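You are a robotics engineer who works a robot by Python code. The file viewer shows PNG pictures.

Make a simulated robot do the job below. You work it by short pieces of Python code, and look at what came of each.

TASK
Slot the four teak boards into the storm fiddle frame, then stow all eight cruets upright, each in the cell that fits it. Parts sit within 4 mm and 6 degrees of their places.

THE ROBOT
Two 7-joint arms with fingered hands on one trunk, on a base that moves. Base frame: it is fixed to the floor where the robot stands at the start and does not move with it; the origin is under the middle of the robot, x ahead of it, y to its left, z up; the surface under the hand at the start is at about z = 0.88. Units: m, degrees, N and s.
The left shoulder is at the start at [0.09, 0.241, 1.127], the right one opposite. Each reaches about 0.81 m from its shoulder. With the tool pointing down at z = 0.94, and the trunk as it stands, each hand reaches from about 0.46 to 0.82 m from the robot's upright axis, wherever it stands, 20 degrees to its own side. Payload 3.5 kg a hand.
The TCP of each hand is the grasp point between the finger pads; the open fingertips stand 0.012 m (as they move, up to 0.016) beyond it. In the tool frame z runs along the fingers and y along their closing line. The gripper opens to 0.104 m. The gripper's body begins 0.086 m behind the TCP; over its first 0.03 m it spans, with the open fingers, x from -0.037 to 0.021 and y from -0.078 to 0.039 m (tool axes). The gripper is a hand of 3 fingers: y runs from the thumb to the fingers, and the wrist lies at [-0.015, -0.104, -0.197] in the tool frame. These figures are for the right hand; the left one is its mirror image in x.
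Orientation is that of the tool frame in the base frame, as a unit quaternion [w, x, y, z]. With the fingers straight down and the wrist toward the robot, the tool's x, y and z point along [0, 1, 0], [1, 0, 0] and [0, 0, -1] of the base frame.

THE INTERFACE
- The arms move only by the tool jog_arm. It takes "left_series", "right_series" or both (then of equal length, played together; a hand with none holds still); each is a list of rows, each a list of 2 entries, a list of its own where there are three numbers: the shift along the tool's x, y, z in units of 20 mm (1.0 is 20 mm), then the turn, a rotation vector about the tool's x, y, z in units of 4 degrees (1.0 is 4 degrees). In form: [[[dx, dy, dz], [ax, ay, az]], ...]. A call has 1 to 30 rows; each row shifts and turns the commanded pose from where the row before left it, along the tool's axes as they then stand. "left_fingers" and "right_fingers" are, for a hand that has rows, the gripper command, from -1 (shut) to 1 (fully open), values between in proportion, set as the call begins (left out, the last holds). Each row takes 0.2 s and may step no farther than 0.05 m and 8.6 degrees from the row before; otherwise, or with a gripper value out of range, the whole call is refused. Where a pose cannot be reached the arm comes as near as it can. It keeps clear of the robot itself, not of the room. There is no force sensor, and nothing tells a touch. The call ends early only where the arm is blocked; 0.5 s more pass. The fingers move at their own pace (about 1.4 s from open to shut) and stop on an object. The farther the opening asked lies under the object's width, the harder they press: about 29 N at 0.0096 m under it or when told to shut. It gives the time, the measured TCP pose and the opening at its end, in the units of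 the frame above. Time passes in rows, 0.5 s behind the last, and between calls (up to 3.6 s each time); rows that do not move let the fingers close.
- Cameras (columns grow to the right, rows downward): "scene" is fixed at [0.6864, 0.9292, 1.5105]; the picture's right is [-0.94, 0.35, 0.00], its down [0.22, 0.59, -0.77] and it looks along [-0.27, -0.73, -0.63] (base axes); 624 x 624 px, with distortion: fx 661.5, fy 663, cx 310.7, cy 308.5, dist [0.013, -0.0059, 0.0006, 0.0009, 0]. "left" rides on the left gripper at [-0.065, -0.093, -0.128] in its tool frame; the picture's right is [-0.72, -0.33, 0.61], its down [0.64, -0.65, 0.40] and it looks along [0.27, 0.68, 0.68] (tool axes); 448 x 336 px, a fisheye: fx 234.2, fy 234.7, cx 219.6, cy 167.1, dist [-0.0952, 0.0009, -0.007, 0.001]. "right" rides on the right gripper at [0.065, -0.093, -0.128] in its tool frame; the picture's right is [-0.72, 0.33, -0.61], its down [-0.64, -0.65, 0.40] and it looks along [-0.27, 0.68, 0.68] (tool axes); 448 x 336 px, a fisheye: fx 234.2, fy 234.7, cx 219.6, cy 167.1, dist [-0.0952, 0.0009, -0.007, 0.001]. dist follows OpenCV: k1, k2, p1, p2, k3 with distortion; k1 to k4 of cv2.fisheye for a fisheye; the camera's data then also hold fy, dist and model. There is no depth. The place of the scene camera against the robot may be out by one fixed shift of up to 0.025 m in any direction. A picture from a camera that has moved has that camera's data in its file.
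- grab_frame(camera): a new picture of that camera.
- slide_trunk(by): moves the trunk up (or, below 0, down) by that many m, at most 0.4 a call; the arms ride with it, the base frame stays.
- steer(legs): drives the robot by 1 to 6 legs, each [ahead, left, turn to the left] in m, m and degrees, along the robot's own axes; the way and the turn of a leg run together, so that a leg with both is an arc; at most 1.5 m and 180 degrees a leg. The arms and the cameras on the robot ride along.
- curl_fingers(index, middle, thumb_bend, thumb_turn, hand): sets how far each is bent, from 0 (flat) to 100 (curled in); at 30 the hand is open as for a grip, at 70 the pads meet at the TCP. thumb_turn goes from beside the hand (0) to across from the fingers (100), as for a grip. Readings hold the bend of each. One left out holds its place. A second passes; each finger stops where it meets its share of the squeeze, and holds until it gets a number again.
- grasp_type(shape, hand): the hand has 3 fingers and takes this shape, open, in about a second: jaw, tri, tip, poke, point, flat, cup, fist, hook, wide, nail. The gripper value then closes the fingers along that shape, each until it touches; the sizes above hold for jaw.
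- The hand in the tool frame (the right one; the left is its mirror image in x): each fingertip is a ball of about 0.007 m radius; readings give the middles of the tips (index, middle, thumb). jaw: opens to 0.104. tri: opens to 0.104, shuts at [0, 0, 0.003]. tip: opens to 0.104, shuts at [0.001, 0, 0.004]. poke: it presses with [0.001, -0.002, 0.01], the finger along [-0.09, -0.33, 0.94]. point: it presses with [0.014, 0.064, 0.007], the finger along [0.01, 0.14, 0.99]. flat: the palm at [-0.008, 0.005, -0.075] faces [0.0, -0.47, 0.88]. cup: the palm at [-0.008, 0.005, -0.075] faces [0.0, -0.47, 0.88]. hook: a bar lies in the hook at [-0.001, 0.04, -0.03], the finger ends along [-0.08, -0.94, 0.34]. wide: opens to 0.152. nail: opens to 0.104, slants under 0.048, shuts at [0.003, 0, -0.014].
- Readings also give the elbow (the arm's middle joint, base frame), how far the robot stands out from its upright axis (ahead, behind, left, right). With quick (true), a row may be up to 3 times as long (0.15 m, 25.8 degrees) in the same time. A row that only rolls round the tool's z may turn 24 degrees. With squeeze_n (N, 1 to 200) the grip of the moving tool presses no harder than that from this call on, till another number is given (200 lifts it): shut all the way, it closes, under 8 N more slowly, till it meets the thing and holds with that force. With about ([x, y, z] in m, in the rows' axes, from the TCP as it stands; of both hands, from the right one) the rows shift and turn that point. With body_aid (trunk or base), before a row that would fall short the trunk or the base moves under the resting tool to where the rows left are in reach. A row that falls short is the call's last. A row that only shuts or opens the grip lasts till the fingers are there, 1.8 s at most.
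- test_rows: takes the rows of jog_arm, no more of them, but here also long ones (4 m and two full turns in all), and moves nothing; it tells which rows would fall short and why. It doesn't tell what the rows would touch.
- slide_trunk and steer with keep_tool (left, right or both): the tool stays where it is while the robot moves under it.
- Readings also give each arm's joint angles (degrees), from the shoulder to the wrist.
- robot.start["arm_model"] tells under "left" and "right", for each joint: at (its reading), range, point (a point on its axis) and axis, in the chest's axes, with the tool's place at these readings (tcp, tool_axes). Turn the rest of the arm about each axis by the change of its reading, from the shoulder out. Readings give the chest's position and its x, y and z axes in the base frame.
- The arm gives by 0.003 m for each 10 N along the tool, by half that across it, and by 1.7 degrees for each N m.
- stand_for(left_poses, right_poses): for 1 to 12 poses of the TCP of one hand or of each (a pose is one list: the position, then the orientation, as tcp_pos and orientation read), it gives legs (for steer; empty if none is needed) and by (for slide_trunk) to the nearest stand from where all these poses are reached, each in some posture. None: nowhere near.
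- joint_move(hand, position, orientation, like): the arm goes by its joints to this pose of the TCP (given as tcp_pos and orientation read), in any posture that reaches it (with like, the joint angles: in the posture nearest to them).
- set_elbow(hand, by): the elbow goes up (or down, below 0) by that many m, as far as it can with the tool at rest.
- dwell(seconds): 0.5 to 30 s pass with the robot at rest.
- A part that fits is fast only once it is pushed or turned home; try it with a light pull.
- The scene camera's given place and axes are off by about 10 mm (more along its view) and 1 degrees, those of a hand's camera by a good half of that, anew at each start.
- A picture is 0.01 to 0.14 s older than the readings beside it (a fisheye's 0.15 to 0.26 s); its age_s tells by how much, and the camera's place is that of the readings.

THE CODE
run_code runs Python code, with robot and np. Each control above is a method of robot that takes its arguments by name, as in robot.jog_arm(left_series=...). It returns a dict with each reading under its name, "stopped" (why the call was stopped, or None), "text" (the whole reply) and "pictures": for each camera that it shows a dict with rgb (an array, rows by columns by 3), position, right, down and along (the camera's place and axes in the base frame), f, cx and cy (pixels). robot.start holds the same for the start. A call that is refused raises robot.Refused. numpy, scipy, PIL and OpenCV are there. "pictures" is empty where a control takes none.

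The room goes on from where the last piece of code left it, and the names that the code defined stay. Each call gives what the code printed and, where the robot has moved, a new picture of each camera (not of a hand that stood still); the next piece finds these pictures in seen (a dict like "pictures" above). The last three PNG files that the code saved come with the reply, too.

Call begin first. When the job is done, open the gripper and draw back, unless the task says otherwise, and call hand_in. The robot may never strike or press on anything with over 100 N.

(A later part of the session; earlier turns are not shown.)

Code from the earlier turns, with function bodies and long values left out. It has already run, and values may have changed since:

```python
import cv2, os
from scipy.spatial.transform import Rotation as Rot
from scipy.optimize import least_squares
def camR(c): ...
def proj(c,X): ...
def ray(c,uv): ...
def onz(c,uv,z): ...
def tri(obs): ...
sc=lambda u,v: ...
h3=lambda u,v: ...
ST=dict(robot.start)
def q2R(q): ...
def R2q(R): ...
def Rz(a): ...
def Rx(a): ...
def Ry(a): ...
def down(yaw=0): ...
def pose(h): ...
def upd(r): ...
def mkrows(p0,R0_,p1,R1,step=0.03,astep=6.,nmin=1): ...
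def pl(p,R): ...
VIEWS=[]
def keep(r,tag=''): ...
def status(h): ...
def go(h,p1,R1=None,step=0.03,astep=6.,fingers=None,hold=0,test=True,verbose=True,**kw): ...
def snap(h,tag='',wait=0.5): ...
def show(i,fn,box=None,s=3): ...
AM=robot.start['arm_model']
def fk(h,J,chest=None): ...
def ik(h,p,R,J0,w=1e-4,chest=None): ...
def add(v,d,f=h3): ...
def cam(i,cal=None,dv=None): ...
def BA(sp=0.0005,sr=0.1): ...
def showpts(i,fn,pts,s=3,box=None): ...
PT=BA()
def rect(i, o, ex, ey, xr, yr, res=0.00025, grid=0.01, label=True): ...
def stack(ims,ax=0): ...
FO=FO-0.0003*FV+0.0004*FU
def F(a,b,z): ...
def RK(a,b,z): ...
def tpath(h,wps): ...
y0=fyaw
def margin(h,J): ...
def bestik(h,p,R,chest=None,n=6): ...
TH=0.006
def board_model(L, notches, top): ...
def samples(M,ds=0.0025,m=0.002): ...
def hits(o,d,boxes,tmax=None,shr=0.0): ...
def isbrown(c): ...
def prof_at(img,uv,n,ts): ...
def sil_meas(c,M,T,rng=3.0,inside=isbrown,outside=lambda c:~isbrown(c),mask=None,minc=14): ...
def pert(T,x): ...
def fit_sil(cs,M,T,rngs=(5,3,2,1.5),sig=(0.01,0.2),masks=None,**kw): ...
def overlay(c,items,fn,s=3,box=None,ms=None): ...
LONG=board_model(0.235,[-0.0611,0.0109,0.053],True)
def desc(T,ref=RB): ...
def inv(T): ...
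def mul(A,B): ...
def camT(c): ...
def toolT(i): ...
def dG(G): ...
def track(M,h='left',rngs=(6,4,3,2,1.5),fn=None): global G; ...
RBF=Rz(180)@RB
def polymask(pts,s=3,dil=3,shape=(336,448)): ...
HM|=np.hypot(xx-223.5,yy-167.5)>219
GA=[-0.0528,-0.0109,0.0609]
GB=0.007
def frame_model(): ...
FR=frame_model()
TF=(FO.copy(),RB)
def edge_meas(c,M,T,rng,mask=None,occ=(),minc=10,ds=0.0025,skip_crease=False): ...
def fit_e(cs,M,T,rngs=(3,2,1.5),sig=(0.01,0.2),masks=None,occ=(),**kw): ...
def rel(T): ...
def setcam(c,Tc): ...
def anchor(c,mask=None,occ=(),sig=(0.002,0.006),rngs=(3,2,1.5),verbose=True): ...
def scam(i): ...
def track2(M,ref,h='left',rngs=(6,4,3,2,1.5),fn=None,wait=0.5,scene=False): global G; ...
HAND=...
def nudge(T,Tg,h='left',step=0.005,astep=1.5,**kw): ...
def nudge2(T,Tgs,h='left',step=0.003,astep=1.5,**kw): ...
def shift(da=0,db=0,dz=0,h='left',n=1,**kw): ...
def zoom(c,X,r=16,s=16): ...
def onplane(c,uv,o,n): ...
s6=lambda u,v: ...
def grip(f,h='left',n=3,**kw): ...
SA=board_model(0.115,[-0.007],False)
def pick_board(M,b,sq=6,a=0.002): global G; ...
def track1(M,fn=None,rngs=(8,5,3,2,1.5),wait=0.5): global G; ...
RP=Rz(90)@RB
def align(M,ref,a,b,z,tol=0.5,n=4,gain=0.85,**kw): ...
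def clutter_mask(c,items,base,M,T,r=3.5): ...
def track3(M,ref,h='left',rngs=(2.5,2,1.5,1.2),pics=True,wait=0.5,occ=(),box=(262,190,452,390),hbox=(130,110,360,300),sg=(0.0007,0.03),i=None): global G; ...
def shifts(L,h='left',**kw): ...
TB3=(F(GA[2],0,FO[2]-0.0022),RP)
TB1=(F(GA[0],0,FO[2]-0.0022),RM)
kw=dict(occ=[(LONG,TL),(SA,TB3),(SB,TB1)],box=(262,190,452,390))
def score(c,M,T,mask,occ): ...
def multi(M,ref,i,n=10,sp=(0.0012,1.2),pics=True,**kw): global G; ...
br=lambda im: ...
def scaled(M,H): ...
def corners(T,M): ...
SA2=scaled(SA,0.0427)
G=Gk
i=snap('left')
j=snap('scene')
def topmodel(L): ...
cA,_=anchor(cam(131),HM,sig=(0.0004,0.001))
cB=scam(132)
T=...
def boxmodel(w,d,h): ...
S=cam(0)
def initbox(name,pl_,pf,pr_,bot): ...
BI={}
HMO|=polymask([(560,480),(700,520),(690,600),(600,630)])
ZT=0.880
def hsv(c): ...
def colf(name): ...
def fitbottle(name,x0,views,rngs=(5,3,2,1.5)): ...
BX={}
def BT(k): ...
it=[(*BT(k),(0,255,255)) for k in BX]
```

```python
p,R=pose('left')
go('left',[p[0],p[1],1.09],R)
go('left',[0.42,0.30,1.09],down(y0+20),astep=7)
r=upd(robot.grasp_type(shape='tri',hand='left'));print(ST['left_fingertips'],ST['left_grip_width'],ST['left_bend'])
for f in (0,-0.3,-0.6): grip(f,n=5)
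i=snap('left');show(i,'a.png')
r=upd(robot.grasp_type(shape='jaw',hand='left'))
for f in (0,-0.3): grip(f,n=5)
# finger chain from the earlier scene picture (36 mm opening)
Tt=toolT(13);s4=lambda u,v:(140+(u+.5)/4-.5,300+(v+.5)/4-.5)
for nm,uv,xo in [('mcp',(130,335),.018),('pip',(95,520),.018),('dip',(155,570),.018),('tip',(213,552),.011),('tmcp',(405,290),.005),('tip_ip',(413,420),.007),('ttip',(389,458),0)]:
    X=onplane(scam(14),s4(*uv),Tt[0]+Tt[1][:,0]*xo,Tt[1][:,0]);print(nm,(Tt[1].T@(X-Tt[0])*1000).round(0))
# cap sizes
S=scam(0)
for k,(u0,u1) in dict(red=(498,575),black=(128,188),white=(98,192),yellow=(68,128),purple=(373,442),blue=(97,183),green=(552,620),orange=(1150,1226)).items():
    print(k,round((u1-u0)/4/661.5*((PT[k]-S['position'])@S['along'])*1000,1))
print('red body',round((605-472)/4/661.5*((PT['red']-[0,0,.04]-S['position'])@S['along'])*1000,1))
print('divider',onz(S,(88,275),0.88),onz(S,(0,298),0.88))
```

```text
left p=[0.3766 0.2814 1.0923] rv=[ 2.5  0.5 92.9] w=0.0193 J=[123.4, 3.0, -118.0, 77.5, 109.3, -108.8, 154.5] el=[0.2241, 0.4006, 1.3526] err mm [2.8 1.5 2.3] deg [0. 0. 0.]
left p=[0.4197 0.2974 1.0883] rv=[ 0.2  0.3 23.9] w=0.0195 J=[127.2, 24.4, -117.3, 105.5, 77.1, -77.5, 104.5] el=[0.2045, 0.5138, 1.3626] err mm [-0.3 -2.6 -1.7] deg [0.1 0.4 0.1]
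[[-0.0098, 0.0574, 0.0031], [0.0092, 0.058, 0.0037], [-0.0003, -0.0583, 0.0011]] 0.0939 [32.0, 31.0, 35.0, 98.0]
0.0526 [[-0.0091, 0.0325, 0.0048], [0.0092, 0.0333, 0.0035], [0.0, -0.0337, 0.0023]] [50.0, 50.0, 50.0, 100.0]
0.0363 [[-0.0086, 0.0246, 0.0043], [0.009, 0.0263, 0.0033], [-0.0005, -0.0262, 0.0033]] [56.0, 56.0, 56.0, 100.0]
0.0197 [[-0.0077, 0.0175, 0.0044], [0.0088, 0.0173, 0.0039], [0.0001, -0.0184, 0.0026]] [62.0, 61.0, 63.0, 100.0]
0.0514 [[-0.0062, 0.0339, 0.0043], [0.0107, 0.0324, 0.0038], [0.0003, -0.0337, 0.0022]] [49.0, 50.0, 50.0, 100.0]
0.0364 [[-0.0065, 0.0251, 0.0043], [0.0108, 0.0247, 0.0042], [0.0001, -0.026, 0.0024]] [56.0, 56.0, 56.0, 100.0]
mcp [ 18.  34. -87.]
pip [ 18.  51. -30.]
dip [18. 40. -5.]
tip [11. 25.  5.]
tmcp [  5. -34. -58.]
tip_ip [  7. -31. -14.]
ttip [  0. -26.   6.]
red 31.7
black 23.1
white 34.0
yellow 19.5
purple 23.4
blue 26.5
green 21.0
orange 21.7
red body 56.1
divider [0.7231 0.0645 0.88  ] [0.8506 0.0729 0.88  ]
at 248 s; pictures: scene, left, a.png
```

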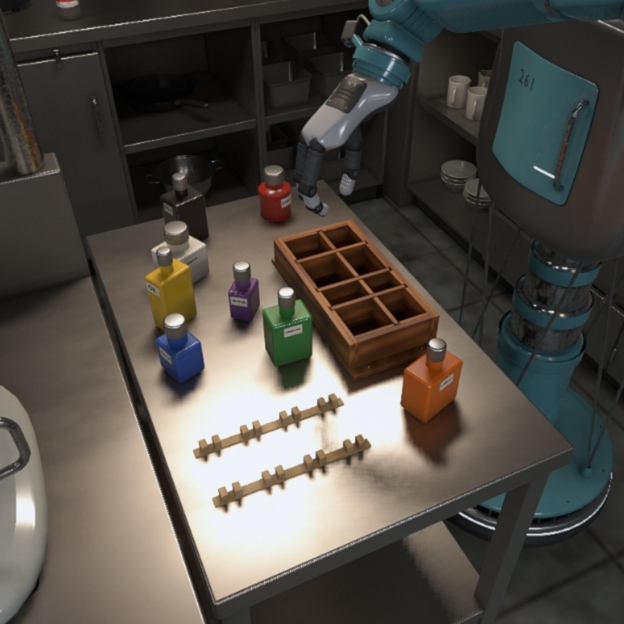

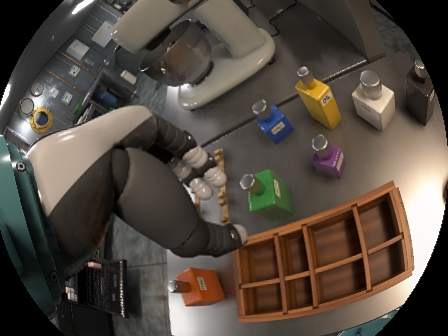

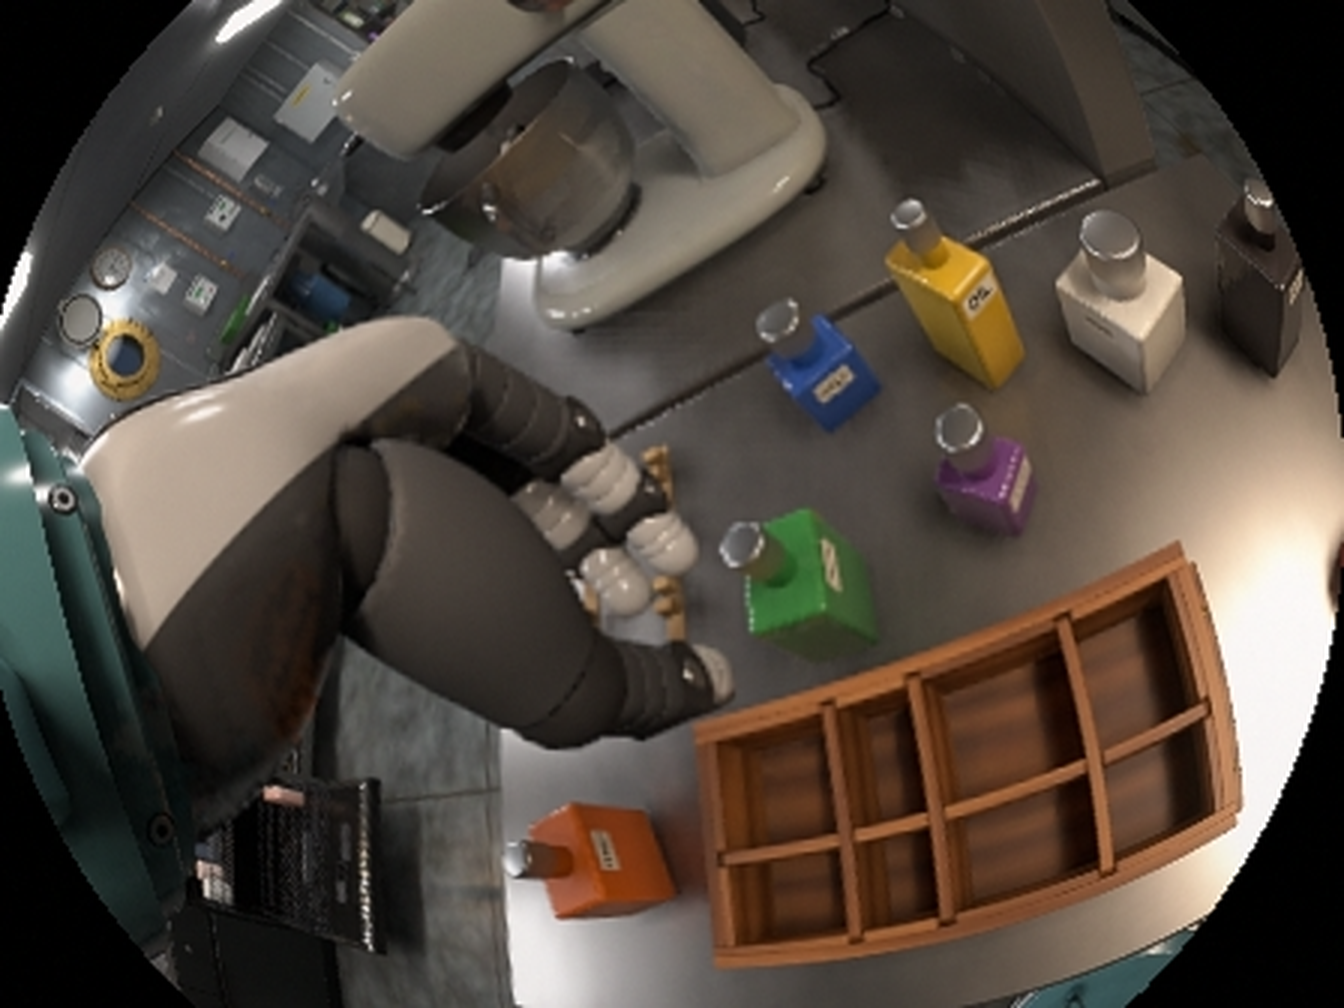

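```python
CA=[-0.0849,-0.03185,0.025,0.0889];CBf,CBn=-0.0249,0.0319;ZF=0.888
CELL=dict(red=(CA[0],CBf),yellow=(CA[1],CBf),white=(CA[2],CBf),black=(CA[3],CBf),green=(CA[0],CBn),purple=(CA[1],CBn),orange=(CA[2],CBn),blue=(CA[3],CBn))
CD=dict(red=.0305,black=.021,white=.033,yellow=.019,purple=.0225,blue=.026,green=.020,orange=.021)
BX['red']=np.array([PT['red'][0],PT['red'][1],0,.053,.053,.047,.88])
BX['black'][3:5]=[.053,.045];BX['white'][3:5]=[.061,.053]
HT={k:PT[k][2]-ZT for k in CD}
TY=dict(red=y0,yellow=y0,white=y0+90,black=y0,green=y0+90,purple=y0,orange=y0+90,blue=y0)
def handpts(w):
    yt=w/2+0.0073;k=0.75+0.25*min(1.3,w/0.036);S_=[]
    def seg(a,b,r0,r1):
        for t in np.linspace(0,1,6): S_.append((*(np.array(a)*(1-t)+np.array(b)*t),r0*(1-t)+r1*t))
    for x in(-0.009,0.010):
        seg((x,yt,.004),(x,yt+.015*k,-.006),.008,.009);seg((x,yt+.015*k,-.006),(x,yt+.026*k-0.2*(yt-.025),-.03),.009,.0095);seg((x,yt+.026*k-0.2*(yt-.025),-.03),(x,.034,-.087),.0095,.011)
    seg((0,-yt,.003),(0,-yt-.005,-.015),.009,.011);seg((0,-yt-.005,-.015),(-0.005,-.034-0.5*(yt-.025),-.058),.011,.016);seg((-0.005,-.034-0.5*(yt-.025),-.058),(0,-.05,-.095),.016,.026)
    return np.array(S_)
def bdist(X,k,ctr,yaw,z0):
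    q=(X-np.array([ctr[0],ctr[1],z0]))@Rz(yaw);w,d,h=BX[k][3:6]
    db=np.linalg.norm(np.maximum(np.abs(q-[0,0,h/2])-[w/2,d/2,h/2],0),axis=1)
    dc=np.hypot(np.maximum(np.hypot(q[:,0],q[:,1])-CD[k]/2,0),np.maximum(q[:,2]-HT[k],0))
    return np.minimum(db,dc)
def clear_place(k,psi,placed):
    H_=handpts(CD[k]+0.012);X=F(*CELL[k],ZF+HT[k]-0.006)+H_[:,:3]@down(psi).T
    return min([1]+[(bdist(X,j,F(*CELL[j],0),TY[j],ZF)-H_[:,3]).min() for j in placed])
def clear_pick(k,psi,left):
    H_=handpts(CD[k]+0.025);X=np.array([BX[k][0],BX[k][1],ZT+HT[k]-0.006])+H_[:,:3]@down(psi).T
    return min([1]+[(bdist(X,j,BX[j][:2],BX[j][2],ZT)-H_[:,3]).min() for j in left])
order=['purple','blue','red','white','orange','green','black','yellow']
ps=np.arange(-135,61,15);print('psi   ',ps)
for n,k in enumerate(order):
    print(k.ljust(7),np.array([min(99,int(clear_place(k,q,order[:n])*1000)) for q in ps]),'pick',np.array([min(99,int(clear_pick(k,q,order[n+1:])*1000)) for q in ps]))
print({k:round(v,4) for k,v in HT.items()})
```

```text
psi    [-135 -120 -105  -90  -75  -60  -45  -30  -15    0   15   30   45   60]
purple  [99 99 99 99 99 99 99 99 99 99 99 99 99 99] pick [49 47 41 39 40 29 16  8 11  9 18 31 42 33]
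blue    [80 73 69 67 68 71 77 84 90 92 85 76 67 58] pick [29 18  9  9  7 15 28 40 50 58 60 50 41 32]
red     [12 11 15 25 34 41 48 51 45 38 31 25 23 25] pick [84 93 99 99 99 98 85 74 64 60 60 61 69 81]
white   [17 17 19 27 35 29 26 27 32 38 39 33 29 30] pick [17  8 10  8 17 29 41 50 60 54 45 33 20  9]
orange  [16 14 11 12 11 12  9  3  0  1  0  1  6 11] pick [99 99 99 99 99 99 99 99 99 99 99 99 99 99]
green   [16 12 11 12 11 11 14 11  9 10 10 10 13 18] pick [99 99 99 99 98 95 96 97 99 99 99 99 99 99]
black   [21 24 21 19 20 22 26 25 22 20 21 23 21 17] pick [99 99 99 99 99 99 99 99 99 99 99 99 99 99]
yellow  [20 18 18 19 18 18 20 23 27 27 28 26 23 21] pick [99 99 99 99 99 99 99 99 99 99 99 99 99 99]
{'red': np.float64(0.0813), 'black': np.float64(0.1112), 'white': np.float64(0.0862), 'yellow': np.float64(0.1175), 'purple': np.float64(0.0798), 'blue': np.float64(0.0802), 'green': np.float64(0.102), 'orange': np.float64(0.0971)}
at 248 s; pictures: none, as the robot has not moved
```

```python
DY=dict(purple=-50.2,blue=-18.6,red=0,white=63.6,orange=-108.6,green=-86.9,black=-21.0,yellow=-25.9)
PK=dict(purple=30,blue=0,red=-25,white=-30,orange=15,green=5,black=-5,yellow=10)
cp=np.array(ST['chest position']);cR=np.array(ST['chest axes']).T;print(cp,ST['robot x, y, heading'])
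def quickik(p,R,ch):
    rg=np.array(AM['left']['range']);mid=rg.mean(1);hw=(rg[:,1]-rg[:,0])/2
    def f(J):
        pp,RR,_=fk('left',J,ch);return np.r_[(pp-p)*30,3*Rot.from_matrix(RR@R.T).as_rotvec(),0.05*((J-mid)/hw)**4]
    s=least_squares(f,[90,35,-80,90,70,-70,30],bounds=(rg[:,0],rg[:,1]),max_nfev=40);return s.x,np.linalg.norm(s.fun[:6])
for dx,dy in((0.05,-0.14),(0.04,-0.2)):
    ch=(cp+[dx,dy,0],cR);print(dx,dy)
    for k in order:
        out=[]
        for p_,R_ in[(np.array([*BX[k][:2],ZT+HT[k]-.006]),down(PK[k])),(np.array([*BX[k][:2],1.11]),down(PK[k])),(F(*CELL[k],ZF+HT[k]-.006),down(PK[k]+DY[k])),(F(*CELL[k],1.11),down(PK[k]+DY[k]))]:
            J,e=quickik(p_,R_,ch);out.append((int(margin('left',J)),int(J[3]),round(float(e),2)))
        print('  ',k,out)
```

```text
[-0.068   0.1693  1.2304] [-0.1068, 0.1707, 0.0]
0.05 -0.14
   purple [(32, 94, 0.0), (28, 94, 0.0), (7, 136, 0.0), (7, 136, 0.0)]
   blue [(55, 59, 0.0), (45, 59, 0.0), (6, 137, 0.0), (7, 136, 0.0)]
   red [(34, 109, 0.0), (34, 109, 0.0), (24, 119, 0.0), (25, 118, 0.0)]
   white [(43, 67, 0.0), (44, 66, 0.0), (18, 125, 0.0), (19, 124, 0.0)]
   orange [(20, 123, 0.0), (21, 122, 0.0), (32, 111, 0.0), (34, 109, 0.0)]
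   green [(37, 106, 0.0), (38, 105, 0.0), (35, 108, 0.0), (32, 106, 0.0)]
   black [(30, 70, 0.0), (29, 68, 0.0), (19, 124, 0.0), (20, 123, 0.0)]
   yellow [(45, 66, 0.0), (40, 64, 0.0), (16, 127, 0.0), (18, 125, 0.0)]
0.04 -0.2
   purple [(35, 93, 0.0), (30, 93, 0.0), (14, 129, 0.0), (14, 129, 0.0)]
   blue [(47, 49, 0.0), (46, 48, 0.0), (8, 135, 0.0), (8, 135, 0.0)]
   red [(29, 114, 0.0), (29, 114, 0.0), (33, 110, 0.0), (34, 109, 0.0)]
   white [(50, 65, 0.0), (47, 65, 0.0), (19, 124, 0.0), (20, 123, 0.0)]
   orange [(31, 112, 0.0), (32, 111, 0.0), (39, 104, 0.0), (30, 103, 0.0)]
   green [(44, 99, 0.0), (41, 98, 0.0), (38, 97, 0.0), (26, 95, 0.0)]
   black [(39, 75, 0.0), (39, 74, 0.0), (21, 122, 0.0), (23, 120, 0.0)]
   yellow [(48, 63, 0.0), (42, 61, 0.0), (23, 120, 0.0), (25, 118, 0.0)]
at 248 s; pictures: none, as the robot has not moved
```

```python
r=upd(robot.steer(legs=[[0.03,-0.17,0]]));print(r['stopped'],ST['robot x, y, heading'],status('left'))
r=upd(robot.grasp_type(shape='tri',hand='left'))
def fval(w): return float(np.clip(w/0.052-1,-1,1))
def bmodel(k): 
    M=boxmodel(*BX[k][3:6]);return M
def bT(k): return np.array([BX[k][0],BX[k][1],ZT]),Rz(BX[k][2])
def hover(k,psi):
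    p,R=pose('left')
    go('left',[p[0],p[1],max(p[2],1.06)],R,fingers=fval(CD[k]+0.024),verbose=False)
    go('left',[BX[k][0],BX[k][1],1.06],down(psi),astep=7,verbose=False)
    go('left',[BX[k][0],BX[k][1],ZT+HT[k]+0.03],down(psi),step=0.02)
HMT=HM|polymask([(480,350),(600,420),(690,520),(700,575),(640,600),(700,650),(752,690),(745,730),(660,770),(560,770),(510,745),(340,630)],dil=2)
def bmeas(c,k,T,rg,mask,occ=()):
    M=bmodel(k);f_=colf(k)
    if f_: m=sil_meas(c,M,T,rg,inside=f_,outside=lambda q:~f_(q),mask=mask)
    else: m=edge_meas(c,M,T,rg,mask,minc=8)
    if not m: return None
    X=T[0]+m[0]@T[1].T;ok=np.ones(len(X),bool)
    cap=dict(boxes=[(np.array([-CD[k]/2,-CD[k]/2,BX[k][5]+.004]),np.array([CD[k]/2,CD[k]/2,HT[k]]))])
    for M2,T2 in list(occ)+[(cap,T)]:
        o2=T2[1].T@(c['position']-T2[0]);ok&=~hits(o2,(X-c['position'])@T2[1],M2['boxes'],1.0,-0.001)
    return [x[ok] for x in m] if ok.any() else None
def bfit(cs,k,T,masks,occs,rngs=(4,3,2,1.5),sg=(0.003,0.003,0.1,0.1),about=None):
    # prior: cap position (xy, z), tilt, yaw
    T0=T;cp_=np.array([0,0,HT[k]-0.01])
    for rg in rngs:
        ms=[bmeas(c,k,T,rg,mk,oc) for c,mk,oc in zip(cs,masks,occs)]
        def f(x):
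            p,R=pert(T,x);d=p+R@cp_-T0[0]-T0[1]@cp_;rv=Rot.from_matrix(R@T0[1].T).as_rotvec()
            r=np.concatenate([np.sum((proj(c,p+m[0]@R.T)-m[1])*m[2],1)/0.5 for c,m in zip(cs,ms) if m]);fs=max(1,rg/1.5)
            r=np.sign(r)*fs*np.sqrt(np.log1p((r/fs)**2))
            return np.r_[r*0.5,d/[sg[0],sg[0],sg[1]],rv/[sg[2],sg[2],sg[3]]]
        s=least_squares(f,np.zeros(6),x_scale=[1e-3]*3+[1e-2]*3);T=pert(T,s.x)
    return T,[0 if not m else len(m[0]) for m in ms],ms,float(np.median(np.abs(s.fun[:-6])).round(2))
def bdesc(k,T,T0):
    cp_=np.array([0,0,HT[k]-0.01]);return f"bottom d={((T[0]-T0[0])*1000).round(1)} cap d={((T[0]+T[1]@cp_-T0[0]-T0[1]@cp_)*1000).round(1)} rot={np.degrees(Rot.from_matrix(T[1]@T0[1].T).as_rotvec()).round(1)}"
k='purple';hover(k,PK[k]);i=snap('left')
T,n,ms,med=bfit([cam(i)],k,bT(k),[HMT],[()],sg=(0.003,0.0005,0.002,0.1));print(bdesc(k,T,bT(k)),n,med,ST['left_fingertips'])
overlay(cam(i),[(bmodel(k),T,(0,255,255))],'a.png',5,(130,130,330,300),ms[0])
```

```text
None [-0.0783, 0.001, -0.1] left p=[0.4495 0.1298 1.0882] rv=[ 0.   0.2 23.9] w=0.0364 J=[127.2, 24.4, -117.3, 105.5, 77.1, -77.6, 104.7] el=[0.2327, 0.3421, 1.3652]
left p=[0.5217 0.2337 0.9903] rv=[ 0.  -0.2 30.2] w=0.0461 J=[114.0, 31.6, -124.8, 91.9, 64.7, -65.8, 100.0] el=[0.2418, 0.38, 1.2953] err mm [-0.1  1.4  0.5] deg [ 0.  -0.2  0.2]
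bottom d=[-0.5 -1.  -0. ] cap d=[-0.5 -1.  -0. ] rot=[-0.   0.   1.2] [56] 0.19 [[-0.0101, 0.0297, 0.0035], [0.0087, 0.0306, 0.0045], [-0.0002, -0.0315, 0.0034]]
at 256 s; pictures: scene, right, left, a.png
```

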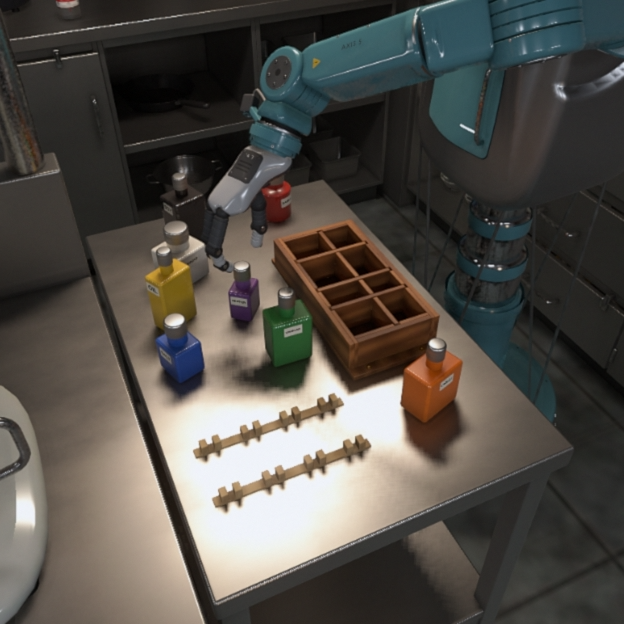

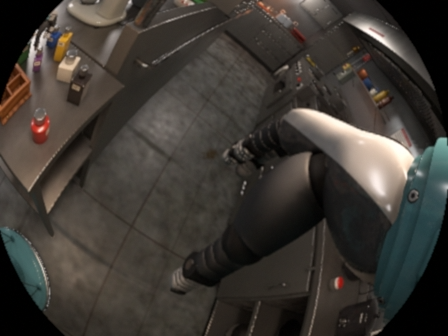

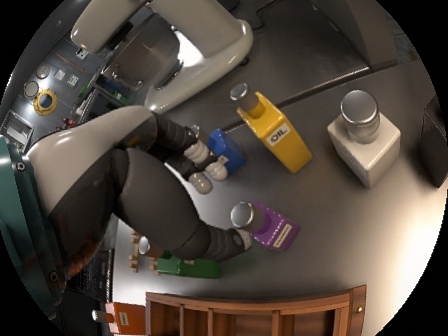

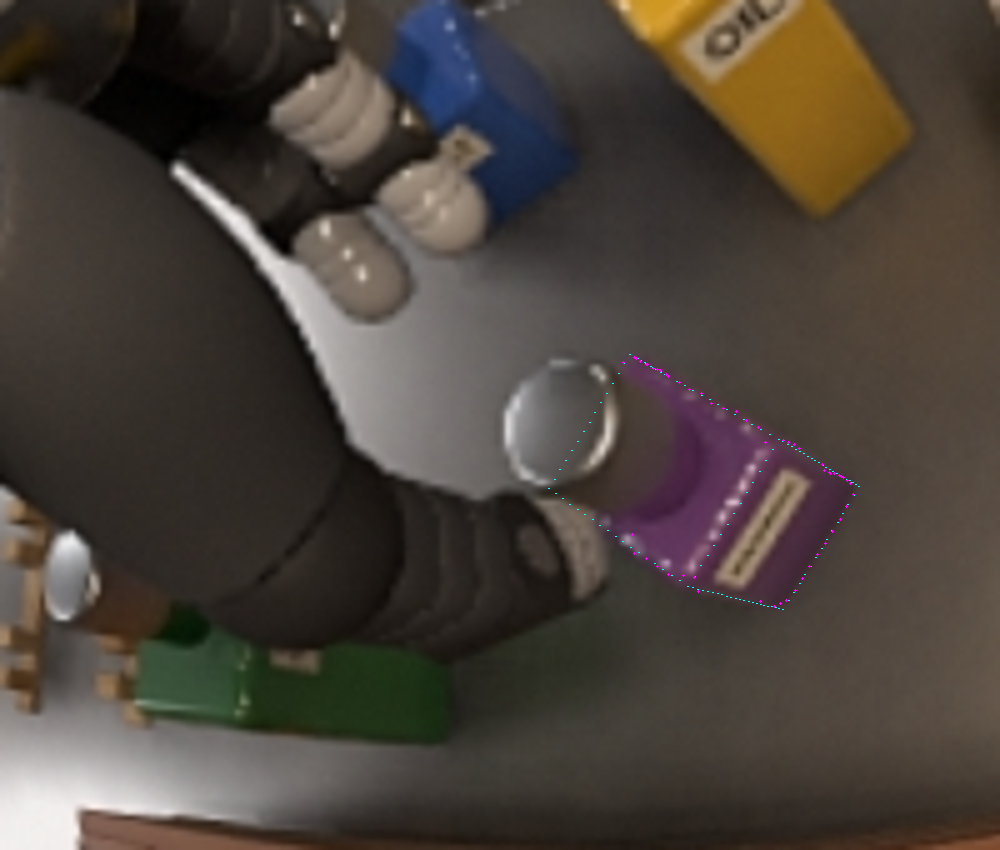

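```python
def both():
    i=snap('left');cs=dict(robot.grab_frame(camera='scene')['pictures']['scene']);cs['name']='scene';VIEWS.append(cs);return i
def crop_at(c,X,r): 
    u,v=proj(c,X)[0].round().astype(int);return (u-r,v-r,u+r,v+r)
def bpics(c,cs,k,T,ms=(None,None)):
    X=T[0]+[0,0,0.04]
    a=overlay(c,[(bmodel(k),T,(0,255,255))],None,4,crop_at(c,X,80),ms[0]);b=overlay(cs,[(bmodel(k),T,(0,255,255))],None,5,crop_at(cs,X,64),ms[1])
    stack([a,b],1).point(lambda x:min(255,int(255*(x/230)**0.85))).save('a.png')
def btrack(k,Tref,sg=(0.002,0.002,0.1,0.15),rngs=(5,3,2,1.5),frame=False,occ=(),i=None,use_scene=True):
    global G
    if i is None: i=both()
    c=cam(i);cs=scam(i+1);Tt=toolT(i);T=mul(Tt,G);occ=list(occ)
    if frame:
        Mb=dict(boxes=bmodel(k)['boxes']+[(np.array([-CD[k]/2,-CD[k]/2,0]),np.array([CD[k]/2,CD[k]/2,HT[k]]))])
        c2,m=anchor(c,HMT,[(Mb,T)]+occ,sig=(0.0004,0.001),verbose=False)
        dT=mul(camT(c2),inv(camT(c)));T=mul(dT,T);Tt=mul(dT,Tt);c=c2;occ=occ+[(FR,TF)]+GRID
    if use_scene: T,n,ms,med=bfit([c,cs],k,T,[HMT,None],[occ,occ+[(HAND2,Tt)]],rngs=rngs,sg=sg)
    else:
        T,n,ms,med=bfit([c],k,T,[HMT],[occ],rngs=rngs,sg=sg);ms=ms+[None]
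    G=mul(inv(Tt),T);capin=G[0]+G[1]@np.array([0,0,HT[k]-0.01])
    print(i,'cap in hand',(capin*1000).round(1),'axis',np.degrees(G[1][:2,2]).round(1),n,med,'w',ST['left_grip_width'],'|',bdesc(k,T,Tref))
    if frame: print('     bottom a,b,z(above floor)',(rel(T)-[CELL[k][0]*1000,CELL[k][1]*1000,(ZF-FO[2])*1000]).round(1))
    bpics(c,cs,k,T,ms);return T
HAND2=dict(boxes=[(np.array([-0.013,-0.045,-0.13]),np.array([0.013,-0.008,0.012])),(np.array([-0.02,0.008,-0.13]),np.array([0.02,0.06,0.012])),HAND['boxes'][2],HAND['boxes'][3]])
GRID=[(LONG,(F(0,GB,FO[2]),RBF))]+[(SA,(F(a,0,FO[2]),RP)) for a in GA]
def take(k,T,sq=8):
    global G
    p,R=pose('left');tgt=np.array([T[0][0],T[0][1],ZT+HT[k]-0.006])
    go('left',tgt+[0,0,0.015],R,step=0.012,verbose=False);go('left',tgt,R,step=0.008)
    grip(-1,n=5,squeeze_n=sq);upd(robot.dwell(seconds=1.0))
    G=mul(inv(pose('left')),T)
    return btrack(k,T)
T0k=T;T=take(k,T0k);print(ST['left_fingertips'])
shift(0,0,15,n=4);T=btrack(k,T0k);print(ST['left_fingertips'])
```

```text
left p=[0.5223 0.2318 0.9517] rv=[ 0.  -0.2 30.2] w=0.0461 J=[109.2, 30.4, -125.2, 89.9, 60.9, -63.9, 102.8] el=[0.2488, 0.3739, 1.2718] err mm [ 1.1  0.5 -2.1] deg [0. 0. 0.]
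0.0167 [[-0.0091, 0.0136, 0.0036], [0.0093, 0.0145, 0.0026], [0.0, -0.0179, 0.0029]] [66.0, 65.0, 62.0, 100.0]
135 cap in hand [ 0.7 -1.4  3.7] axis [-1.2 -0.8] [67, 30] 0.2 w 0.0172 | bottom d=[ 0.9  1.2 -1.2] cap d=[ 0.5 -0.6 -1.2] rot=[ 1.4 -0.3 -0.1]
[[-0.0091, 0.0136, 0.0036], [0.0093, 0.0145, 0.0026], [0.0, -0.0179, 0.0029]]
137 cap in hand [ 0.7 -2.   4. ] axis [-1.7 -1.4] [50, 32] 0.38 w 0.0172 | bottom d=[ 1.7  2.3 15.1] cap d=[ 1.  -0.3 15.1] rot=[ 2.1 -0.5 -0.8]
[[-0.0091, 0.0136, 0.0036], [0.0093, 0.0145, 0.0026], [0.0, -0.0179, 0.0029]]
at 263 s; pictures: scene, left, a.png
```

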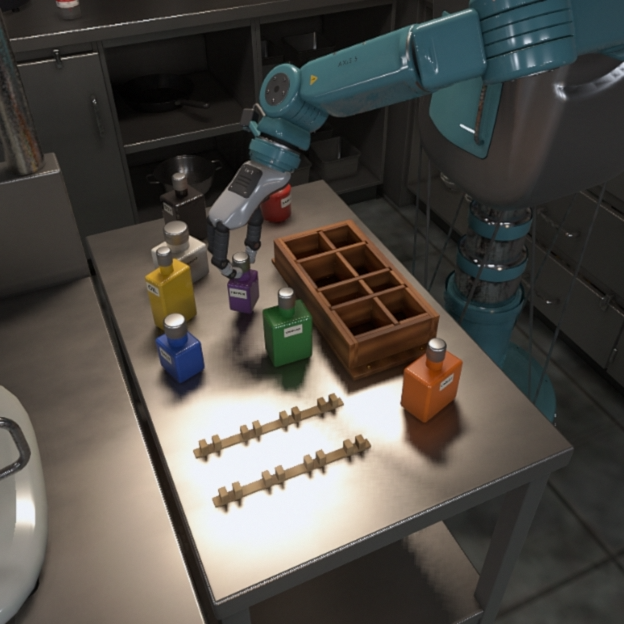

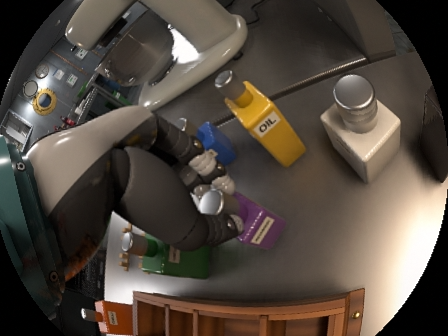

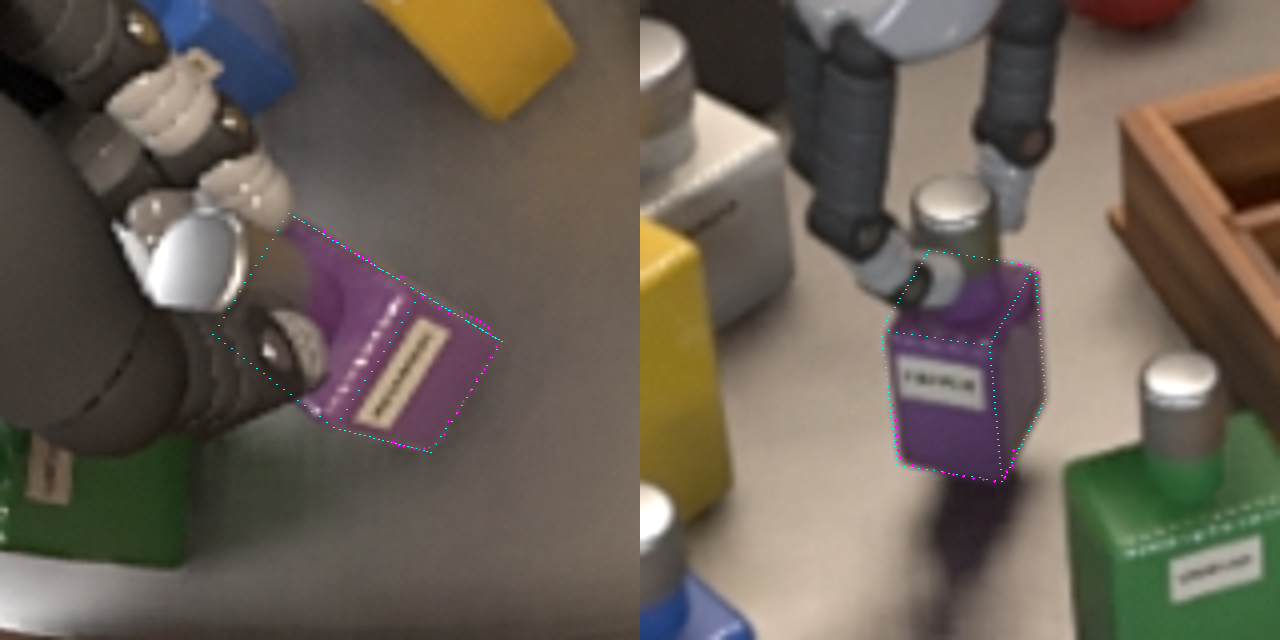

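```python
PLACED=[]
def goalT(k,dz,yaw=None):
    if yaw is None:
        cur=BX[k][2]+DY[k];yaw=TY[k]+180*np.round((cur-TY[k])/180) if k!='red' else cur
    return F(*CELL[k],ZF+dz),Rz(yaw)
def occs(): 
    return [(dict(boxes=bmodel(j)['boxes']+[(np.array([-CD[j]/2,-CD[j]/2,0]),np.array([CD[j]/2,CD[j]/2,HT[j]]))]),goalT(j,0)) for j in PLACED]
def carry(k,zb=1.02):
    p,R=pose('left');ztool=zb+HT[k]-0.006
    go('left',[p[0],p[1],ztool],R,step=0.02,verbose=False)
    Tt=mul(goalT(k,zb-ZF),inv(G));go('left',*Tt,step=0.02,astep=4,verbose=False)
def over(k,dz=0.056):
    Tt=mul(goalT(k,dz),inv(G));go('left',*Tt,step=0.015)
    return btrack(k,goalT(k,dz),frame=True,occ=occs())
def balign(k,T,dz=0.048,tol=0.9,n=3):
    for j in range(n):
        nudge(T,goalT(k,dz),step=0.005,astep=1.5)
        T=btrack(k,goalT(k,dz),frame=True,occ=occs(),rngs=(3,2,1.5));Tg=goalT(k,dz)
        rv=np.degrees(Rot.from_matrix(T[1]@Tg[1].T).as_rotvec())
        if np.abs(T[0]-Tg[0])[:2].max()*1000<tol and np.abs(rv).max()<1.3: return T,True
    return T,False
carry(k);T=over(k);T,ok=balign(k,T);print(ok)
```

```text
left p=[0.3418 0.2964 1.0185] rv=[ -1.3   1.6 -20.8] w=0.0172 J=[125.9, 81.9, -124.1, 130.8, 71.8, -52.1, 34.8] el=[0.0492, 0.5381, 1.2472] err mm [-1.2 -0.2  0.7] deg [ 0.1 -0.1 -0.2]
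139 cap in hand [ 0.7 -1.7  3.9] axis [-3.2 -1.4] [42, 52] 0.26 w 0.0172 | bottom d=[0.5 1.2 0.2] cap d=[-0.1 -0.7  0.1] rot=[ 1.6 -0.4 -2.6]
     bottom a,b,z(above floor) [-1.2 -0.6 56.2]
141 cap in hand [ 0.4 -1.5  3.9] axis [-3.1 -1.4] [43, 49] 0.18 w 0.0172 | bottom d=[-0.9 -0.2 -0.4] cap d=[-0.3  0.  -0.4] rot=[-0.2  0.5  0.3]
     bottom a,b,z(above floor) [ 0.1  0.9 47.6]
True
at 272 s; pictures: scene, left, a.png
```

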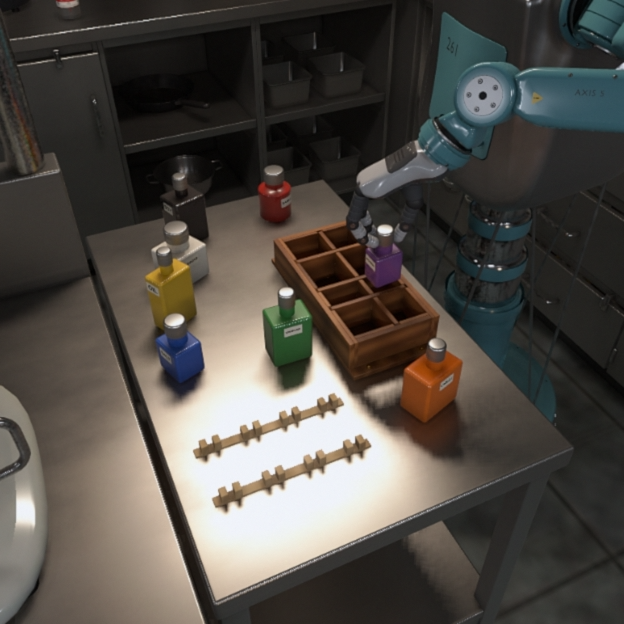

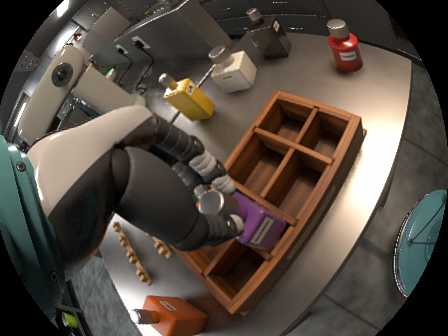

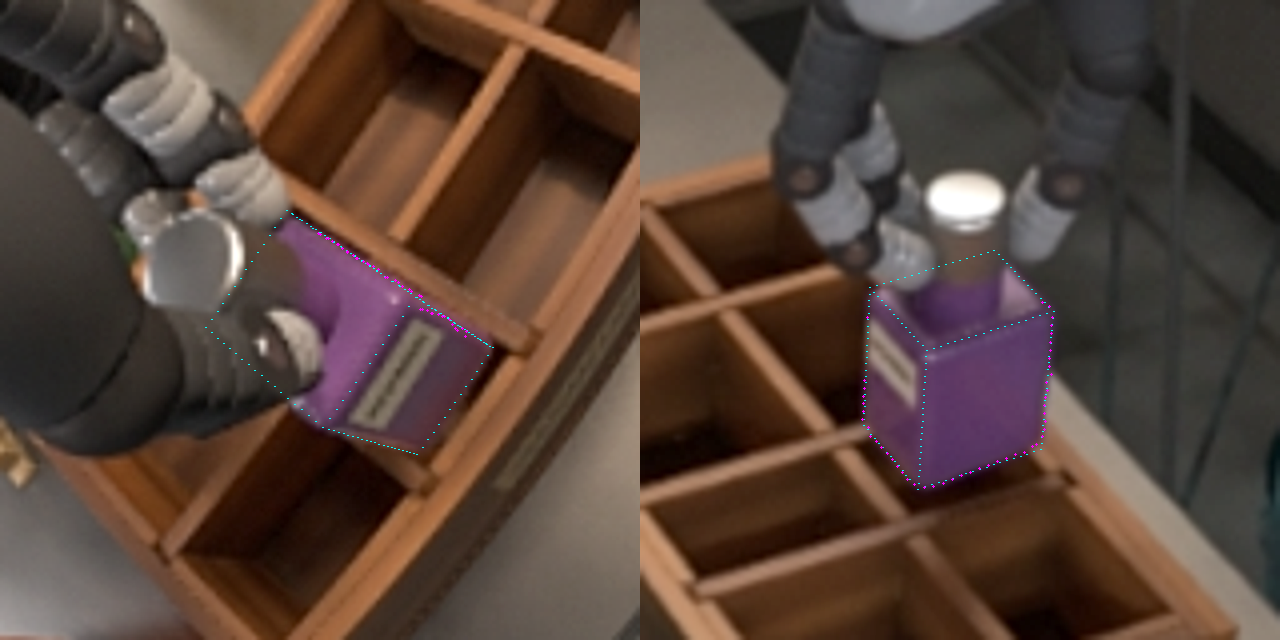

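```python
def lower(k,T):
    e=(rel(T)-[CELL[k][0]*1000,CELL[k][1]*1000,(ZF-FO[2])*1000]);G0_=G
    shifts([(-0.7*e[0],-0.7*e[1],-1,1),(0,0,-(e[2]-1-35),4)])
    T=btrack(k,goalT(k,0.035),frame=True,occ=occs(),rngs=(4,3,2,1.5))
    e=(rel(T)-[CELL[k][0]*1000,CELL[k][1]*1000,(ZF-FO[2])*1000])
    tilt=np.degrees(np.arccos(np.clip(G[1][:,2]@G0_[1][:,2],-1,1)))
    assert e[2]<38 and tilt<2.5,(e,tilt)
    shifts([(0,0,-(e[2]-8),7),(0,0,-7.3,4)])
    return btrack(k,goalT(k,0),frame=True,occ=occs(),rngs=(3,2,1.5),sg=(0.001,0.001,0.03,0.05))
def release(k):
    grip(fval(CD[k]+0.011),n=4)
    shifts([(0,0,28,4),(0,0,50,3)]);PLACED.append(k)
T=lower(k,T)
```

```text
143 cap in hand [ 0.7 -0.8  4.4] axis [-2.1 -0.1] [30, 23] 0.13 w 0.0172 | bottom d=[-0.6 -0.5 -0.1] cap d=[ 1.8  0.4 -0.1] rot=[-0.7  1.9  1.3]
     bottom a,b,z(above floor) [ 0.4  0.6 34.9]
145 cap in hand [ 0.9 -0.9  4.5] axis [-2.1 -0.1] [26, 5] 0.07 w 0.0172 | bottom d=[-1.  -1.1  0.2] cap d=[ 1.5 -0.1  0.1] rot=[-0.8  2.   1.3]
     bottom a,b,z(above floor) [1.  1.  0.2]
at 277 s; pictures: scene, left, a.png
```

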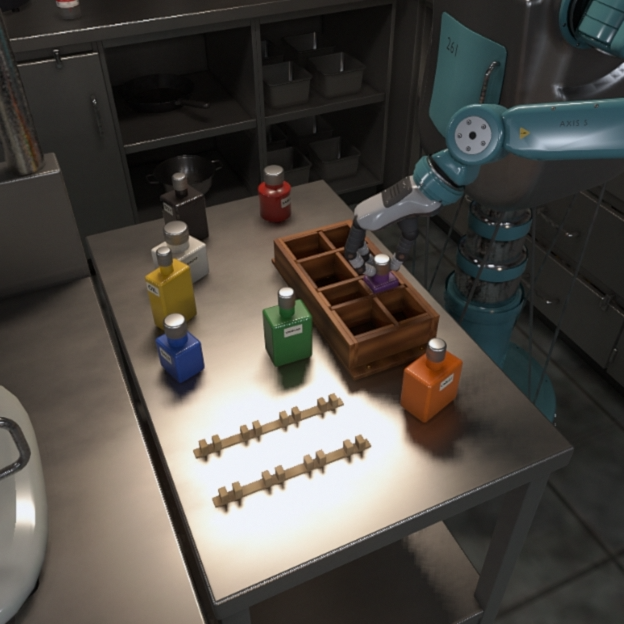

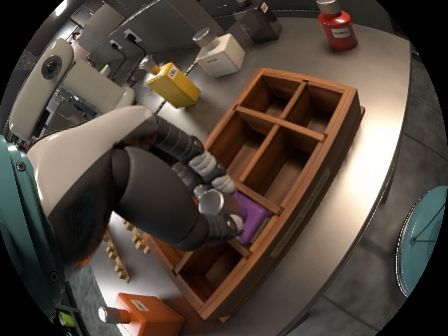

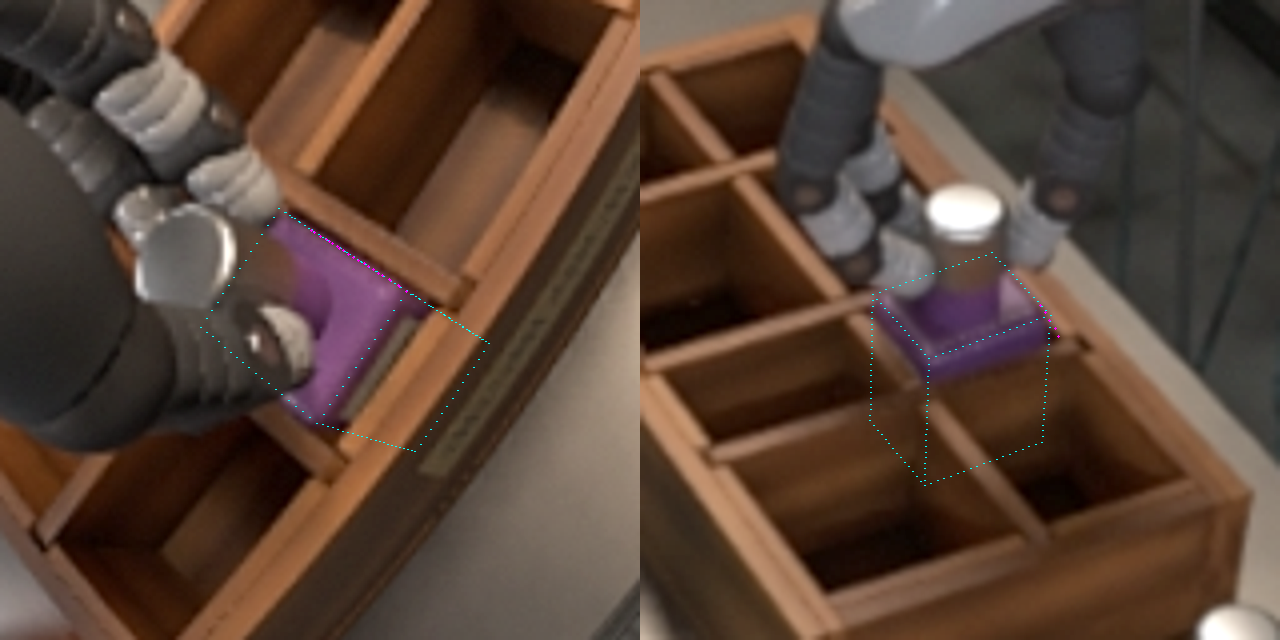

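```python
release(k)
def look_hover(k):
    hover(k,PK[k]);i=snap('left')
    T,n,ms,med=bfit([cam(i)],k,bT(k),[HMT],[()],sg=(0.003,0.0005,0.002,0.1));print(bdesc(k,T,bT(k)),n,med)
    assert np.linalg.norm(T[0]-bT(k)[0])<0.004
    return T
k='blue';T0k=look_hover(k);T=take(k,T0k)
shift(0,0,15,n=4);T=btrack(k,T0k,use_scene=False);print(ST['left_fingertips'])
```

```text
0.0325 [[-0.0084, 0.0232, 0.0045], [0.009, 0.0243, 0.0038], [-0.0004, -0.0239, 0.0031]] [57.0, 57.0, 58.0, 100.0]
left p=[0.6313 0.3129 0.9909] rv=[ 0.3 -0.3  0. ] w=0.0487 J=[97.5, 31.3, -106.0, 48.5, 86.8, -44.1, 23.2] el=[0.256, 0.3711, 1.233] err mm [0.9 3.4 0.7] deg [ 0.3 -0.3  0. ]
bottom d=[-0.3  0.6  0.1] cap d=[-0.3  0.6  0.1] rot=[-0.   0.  -0.1] [51] 0.27
left p=[0.6309 0.3091 0.9553] rv=[ 0.2 -0.3  0. ] w=0.0487 J=[93.3, 30.1, -105.5, 46.2, 85.6, -40.8, 23.3] el=[0.2539, 0.3684, 1.2149] err mm [ 0.8 -1.   1.1] deg [0. 0. 0.]
0.0206 [[-0.0081, 0.0175, 0.0038], [0.0091, 0.0143, 0.0044], [-0.0003, -0.0201, 0.0025]] [63.0, 64.0, 62.0, 100.0]
148 cap in hand [-1.4  1.6  6. ] axis [0.3 1.3] [63, 44] 0.22 w 0.0196 | bottom d=[ 0.3 -1.5 -1. ] cap d=[ 1.2 -1.5 -1. ] rot=[-0.   0.8 -1. ]
150 cap in hand [-1.1  1.7  5.8] axis [-1.9  1.6] [61] 0.16 w 0.0194 | bottom d=[ 0.2  1.6 14.8] cap d=[ 1.7 -1.  14.8] rot=[ 2.2  1.2 -0.1]
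[[-0.0081, 0.0175, 0.0038], [0.0085, 0.0154, 0.0036], [0.0004, -0.0191, 0.0032]]
at 293 s; pictures: scene, left, a.png
```

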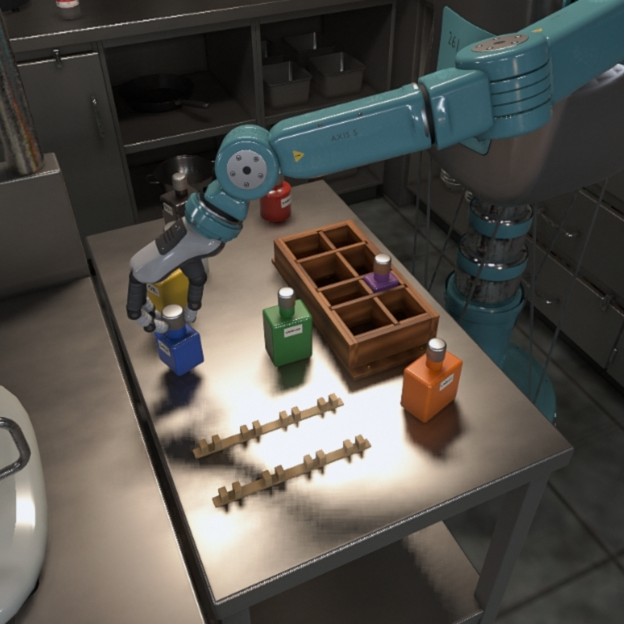

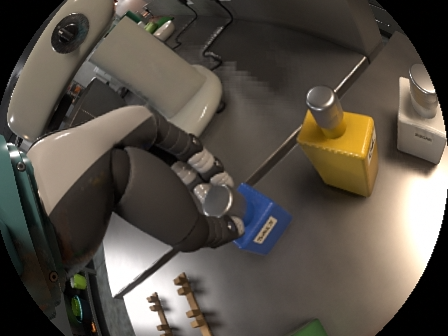

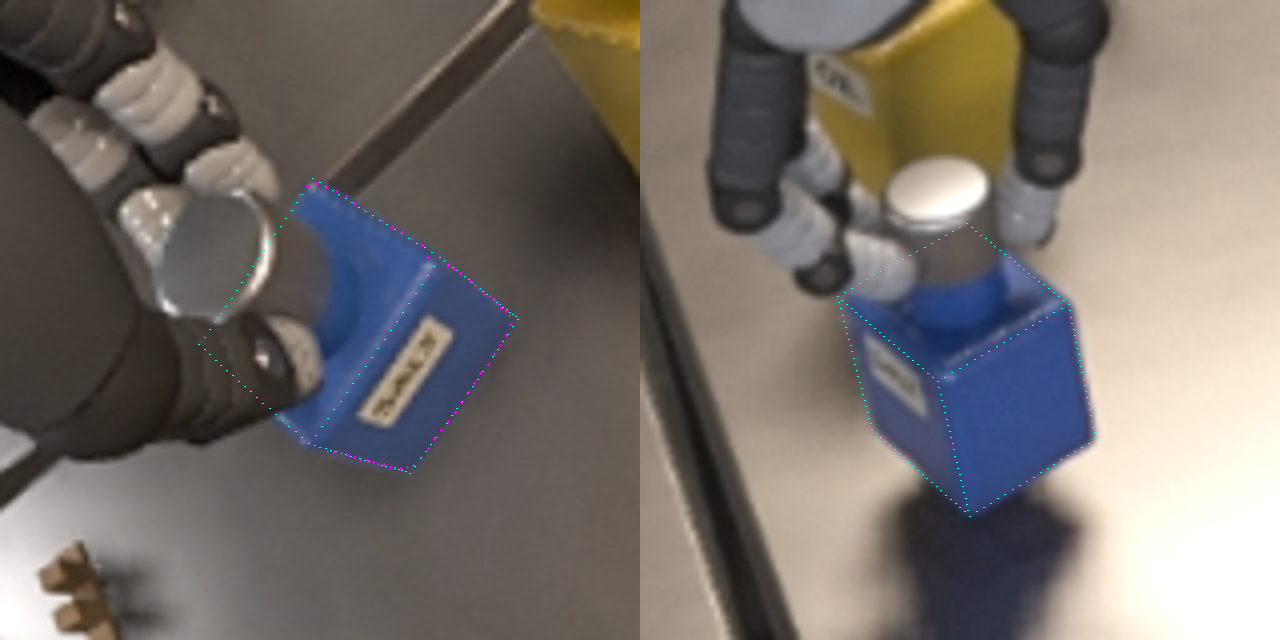

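```python
carry(k);T=over(k);T,ok=balign(k,T);print(ok)
```

```text
left p=[0.3492 0.1793 1.019 ] rv=[ -1.9  -1.2 -18.1] w=0.0186 J=[110.5, 60.3, -110.6, 136.4, 53.3, -60.2, 70.4] el=[0.1499, 0.4898, 1.2617] err mm [ 1.3  0.1 -0.9] deg [0.2 0.1 0.2]
152 cap in hand [-1.5  0.3  7.2] axis [-0.9  1.6] [18, 46] 0.18 w 0.0182 | bottom d=[-1.6 -0.2 -2.4] cap d=[-0.2  0.6 -2.4] rot=[-0.6  1.1 -0.3]
     bottom a,b,z(above floor) [ 0.   1.6 53.6]
154 cap in hand [-2.5 -0.3  7.6] axis [-2.5  0.5] [16, 48] 0.13 w 0.0184 | bottom d=[0.8 0.6 0.4] cap d=[-0.8 -0.4  0.4] rot=[ 0.9 -1.3 -0.3]
     bottom a,b,z(above floor) [-0.6 -0.8 48.4]
156 cap in hand [-2.5 -0.5  7.6] axis [-2.9  0.2] [16, 47] 0.07 w 0.0184 | bottom d=[ 0.8  0.2 -0.5] cap d=[ 0.  -0.2 -0.5] rot=[ 0.4 -0.6  0.6]
     bottom a,b,z(above floor) [-0.2 -0.8 47.5]
True
at 303 s; pictures: scene, left, a.png
```

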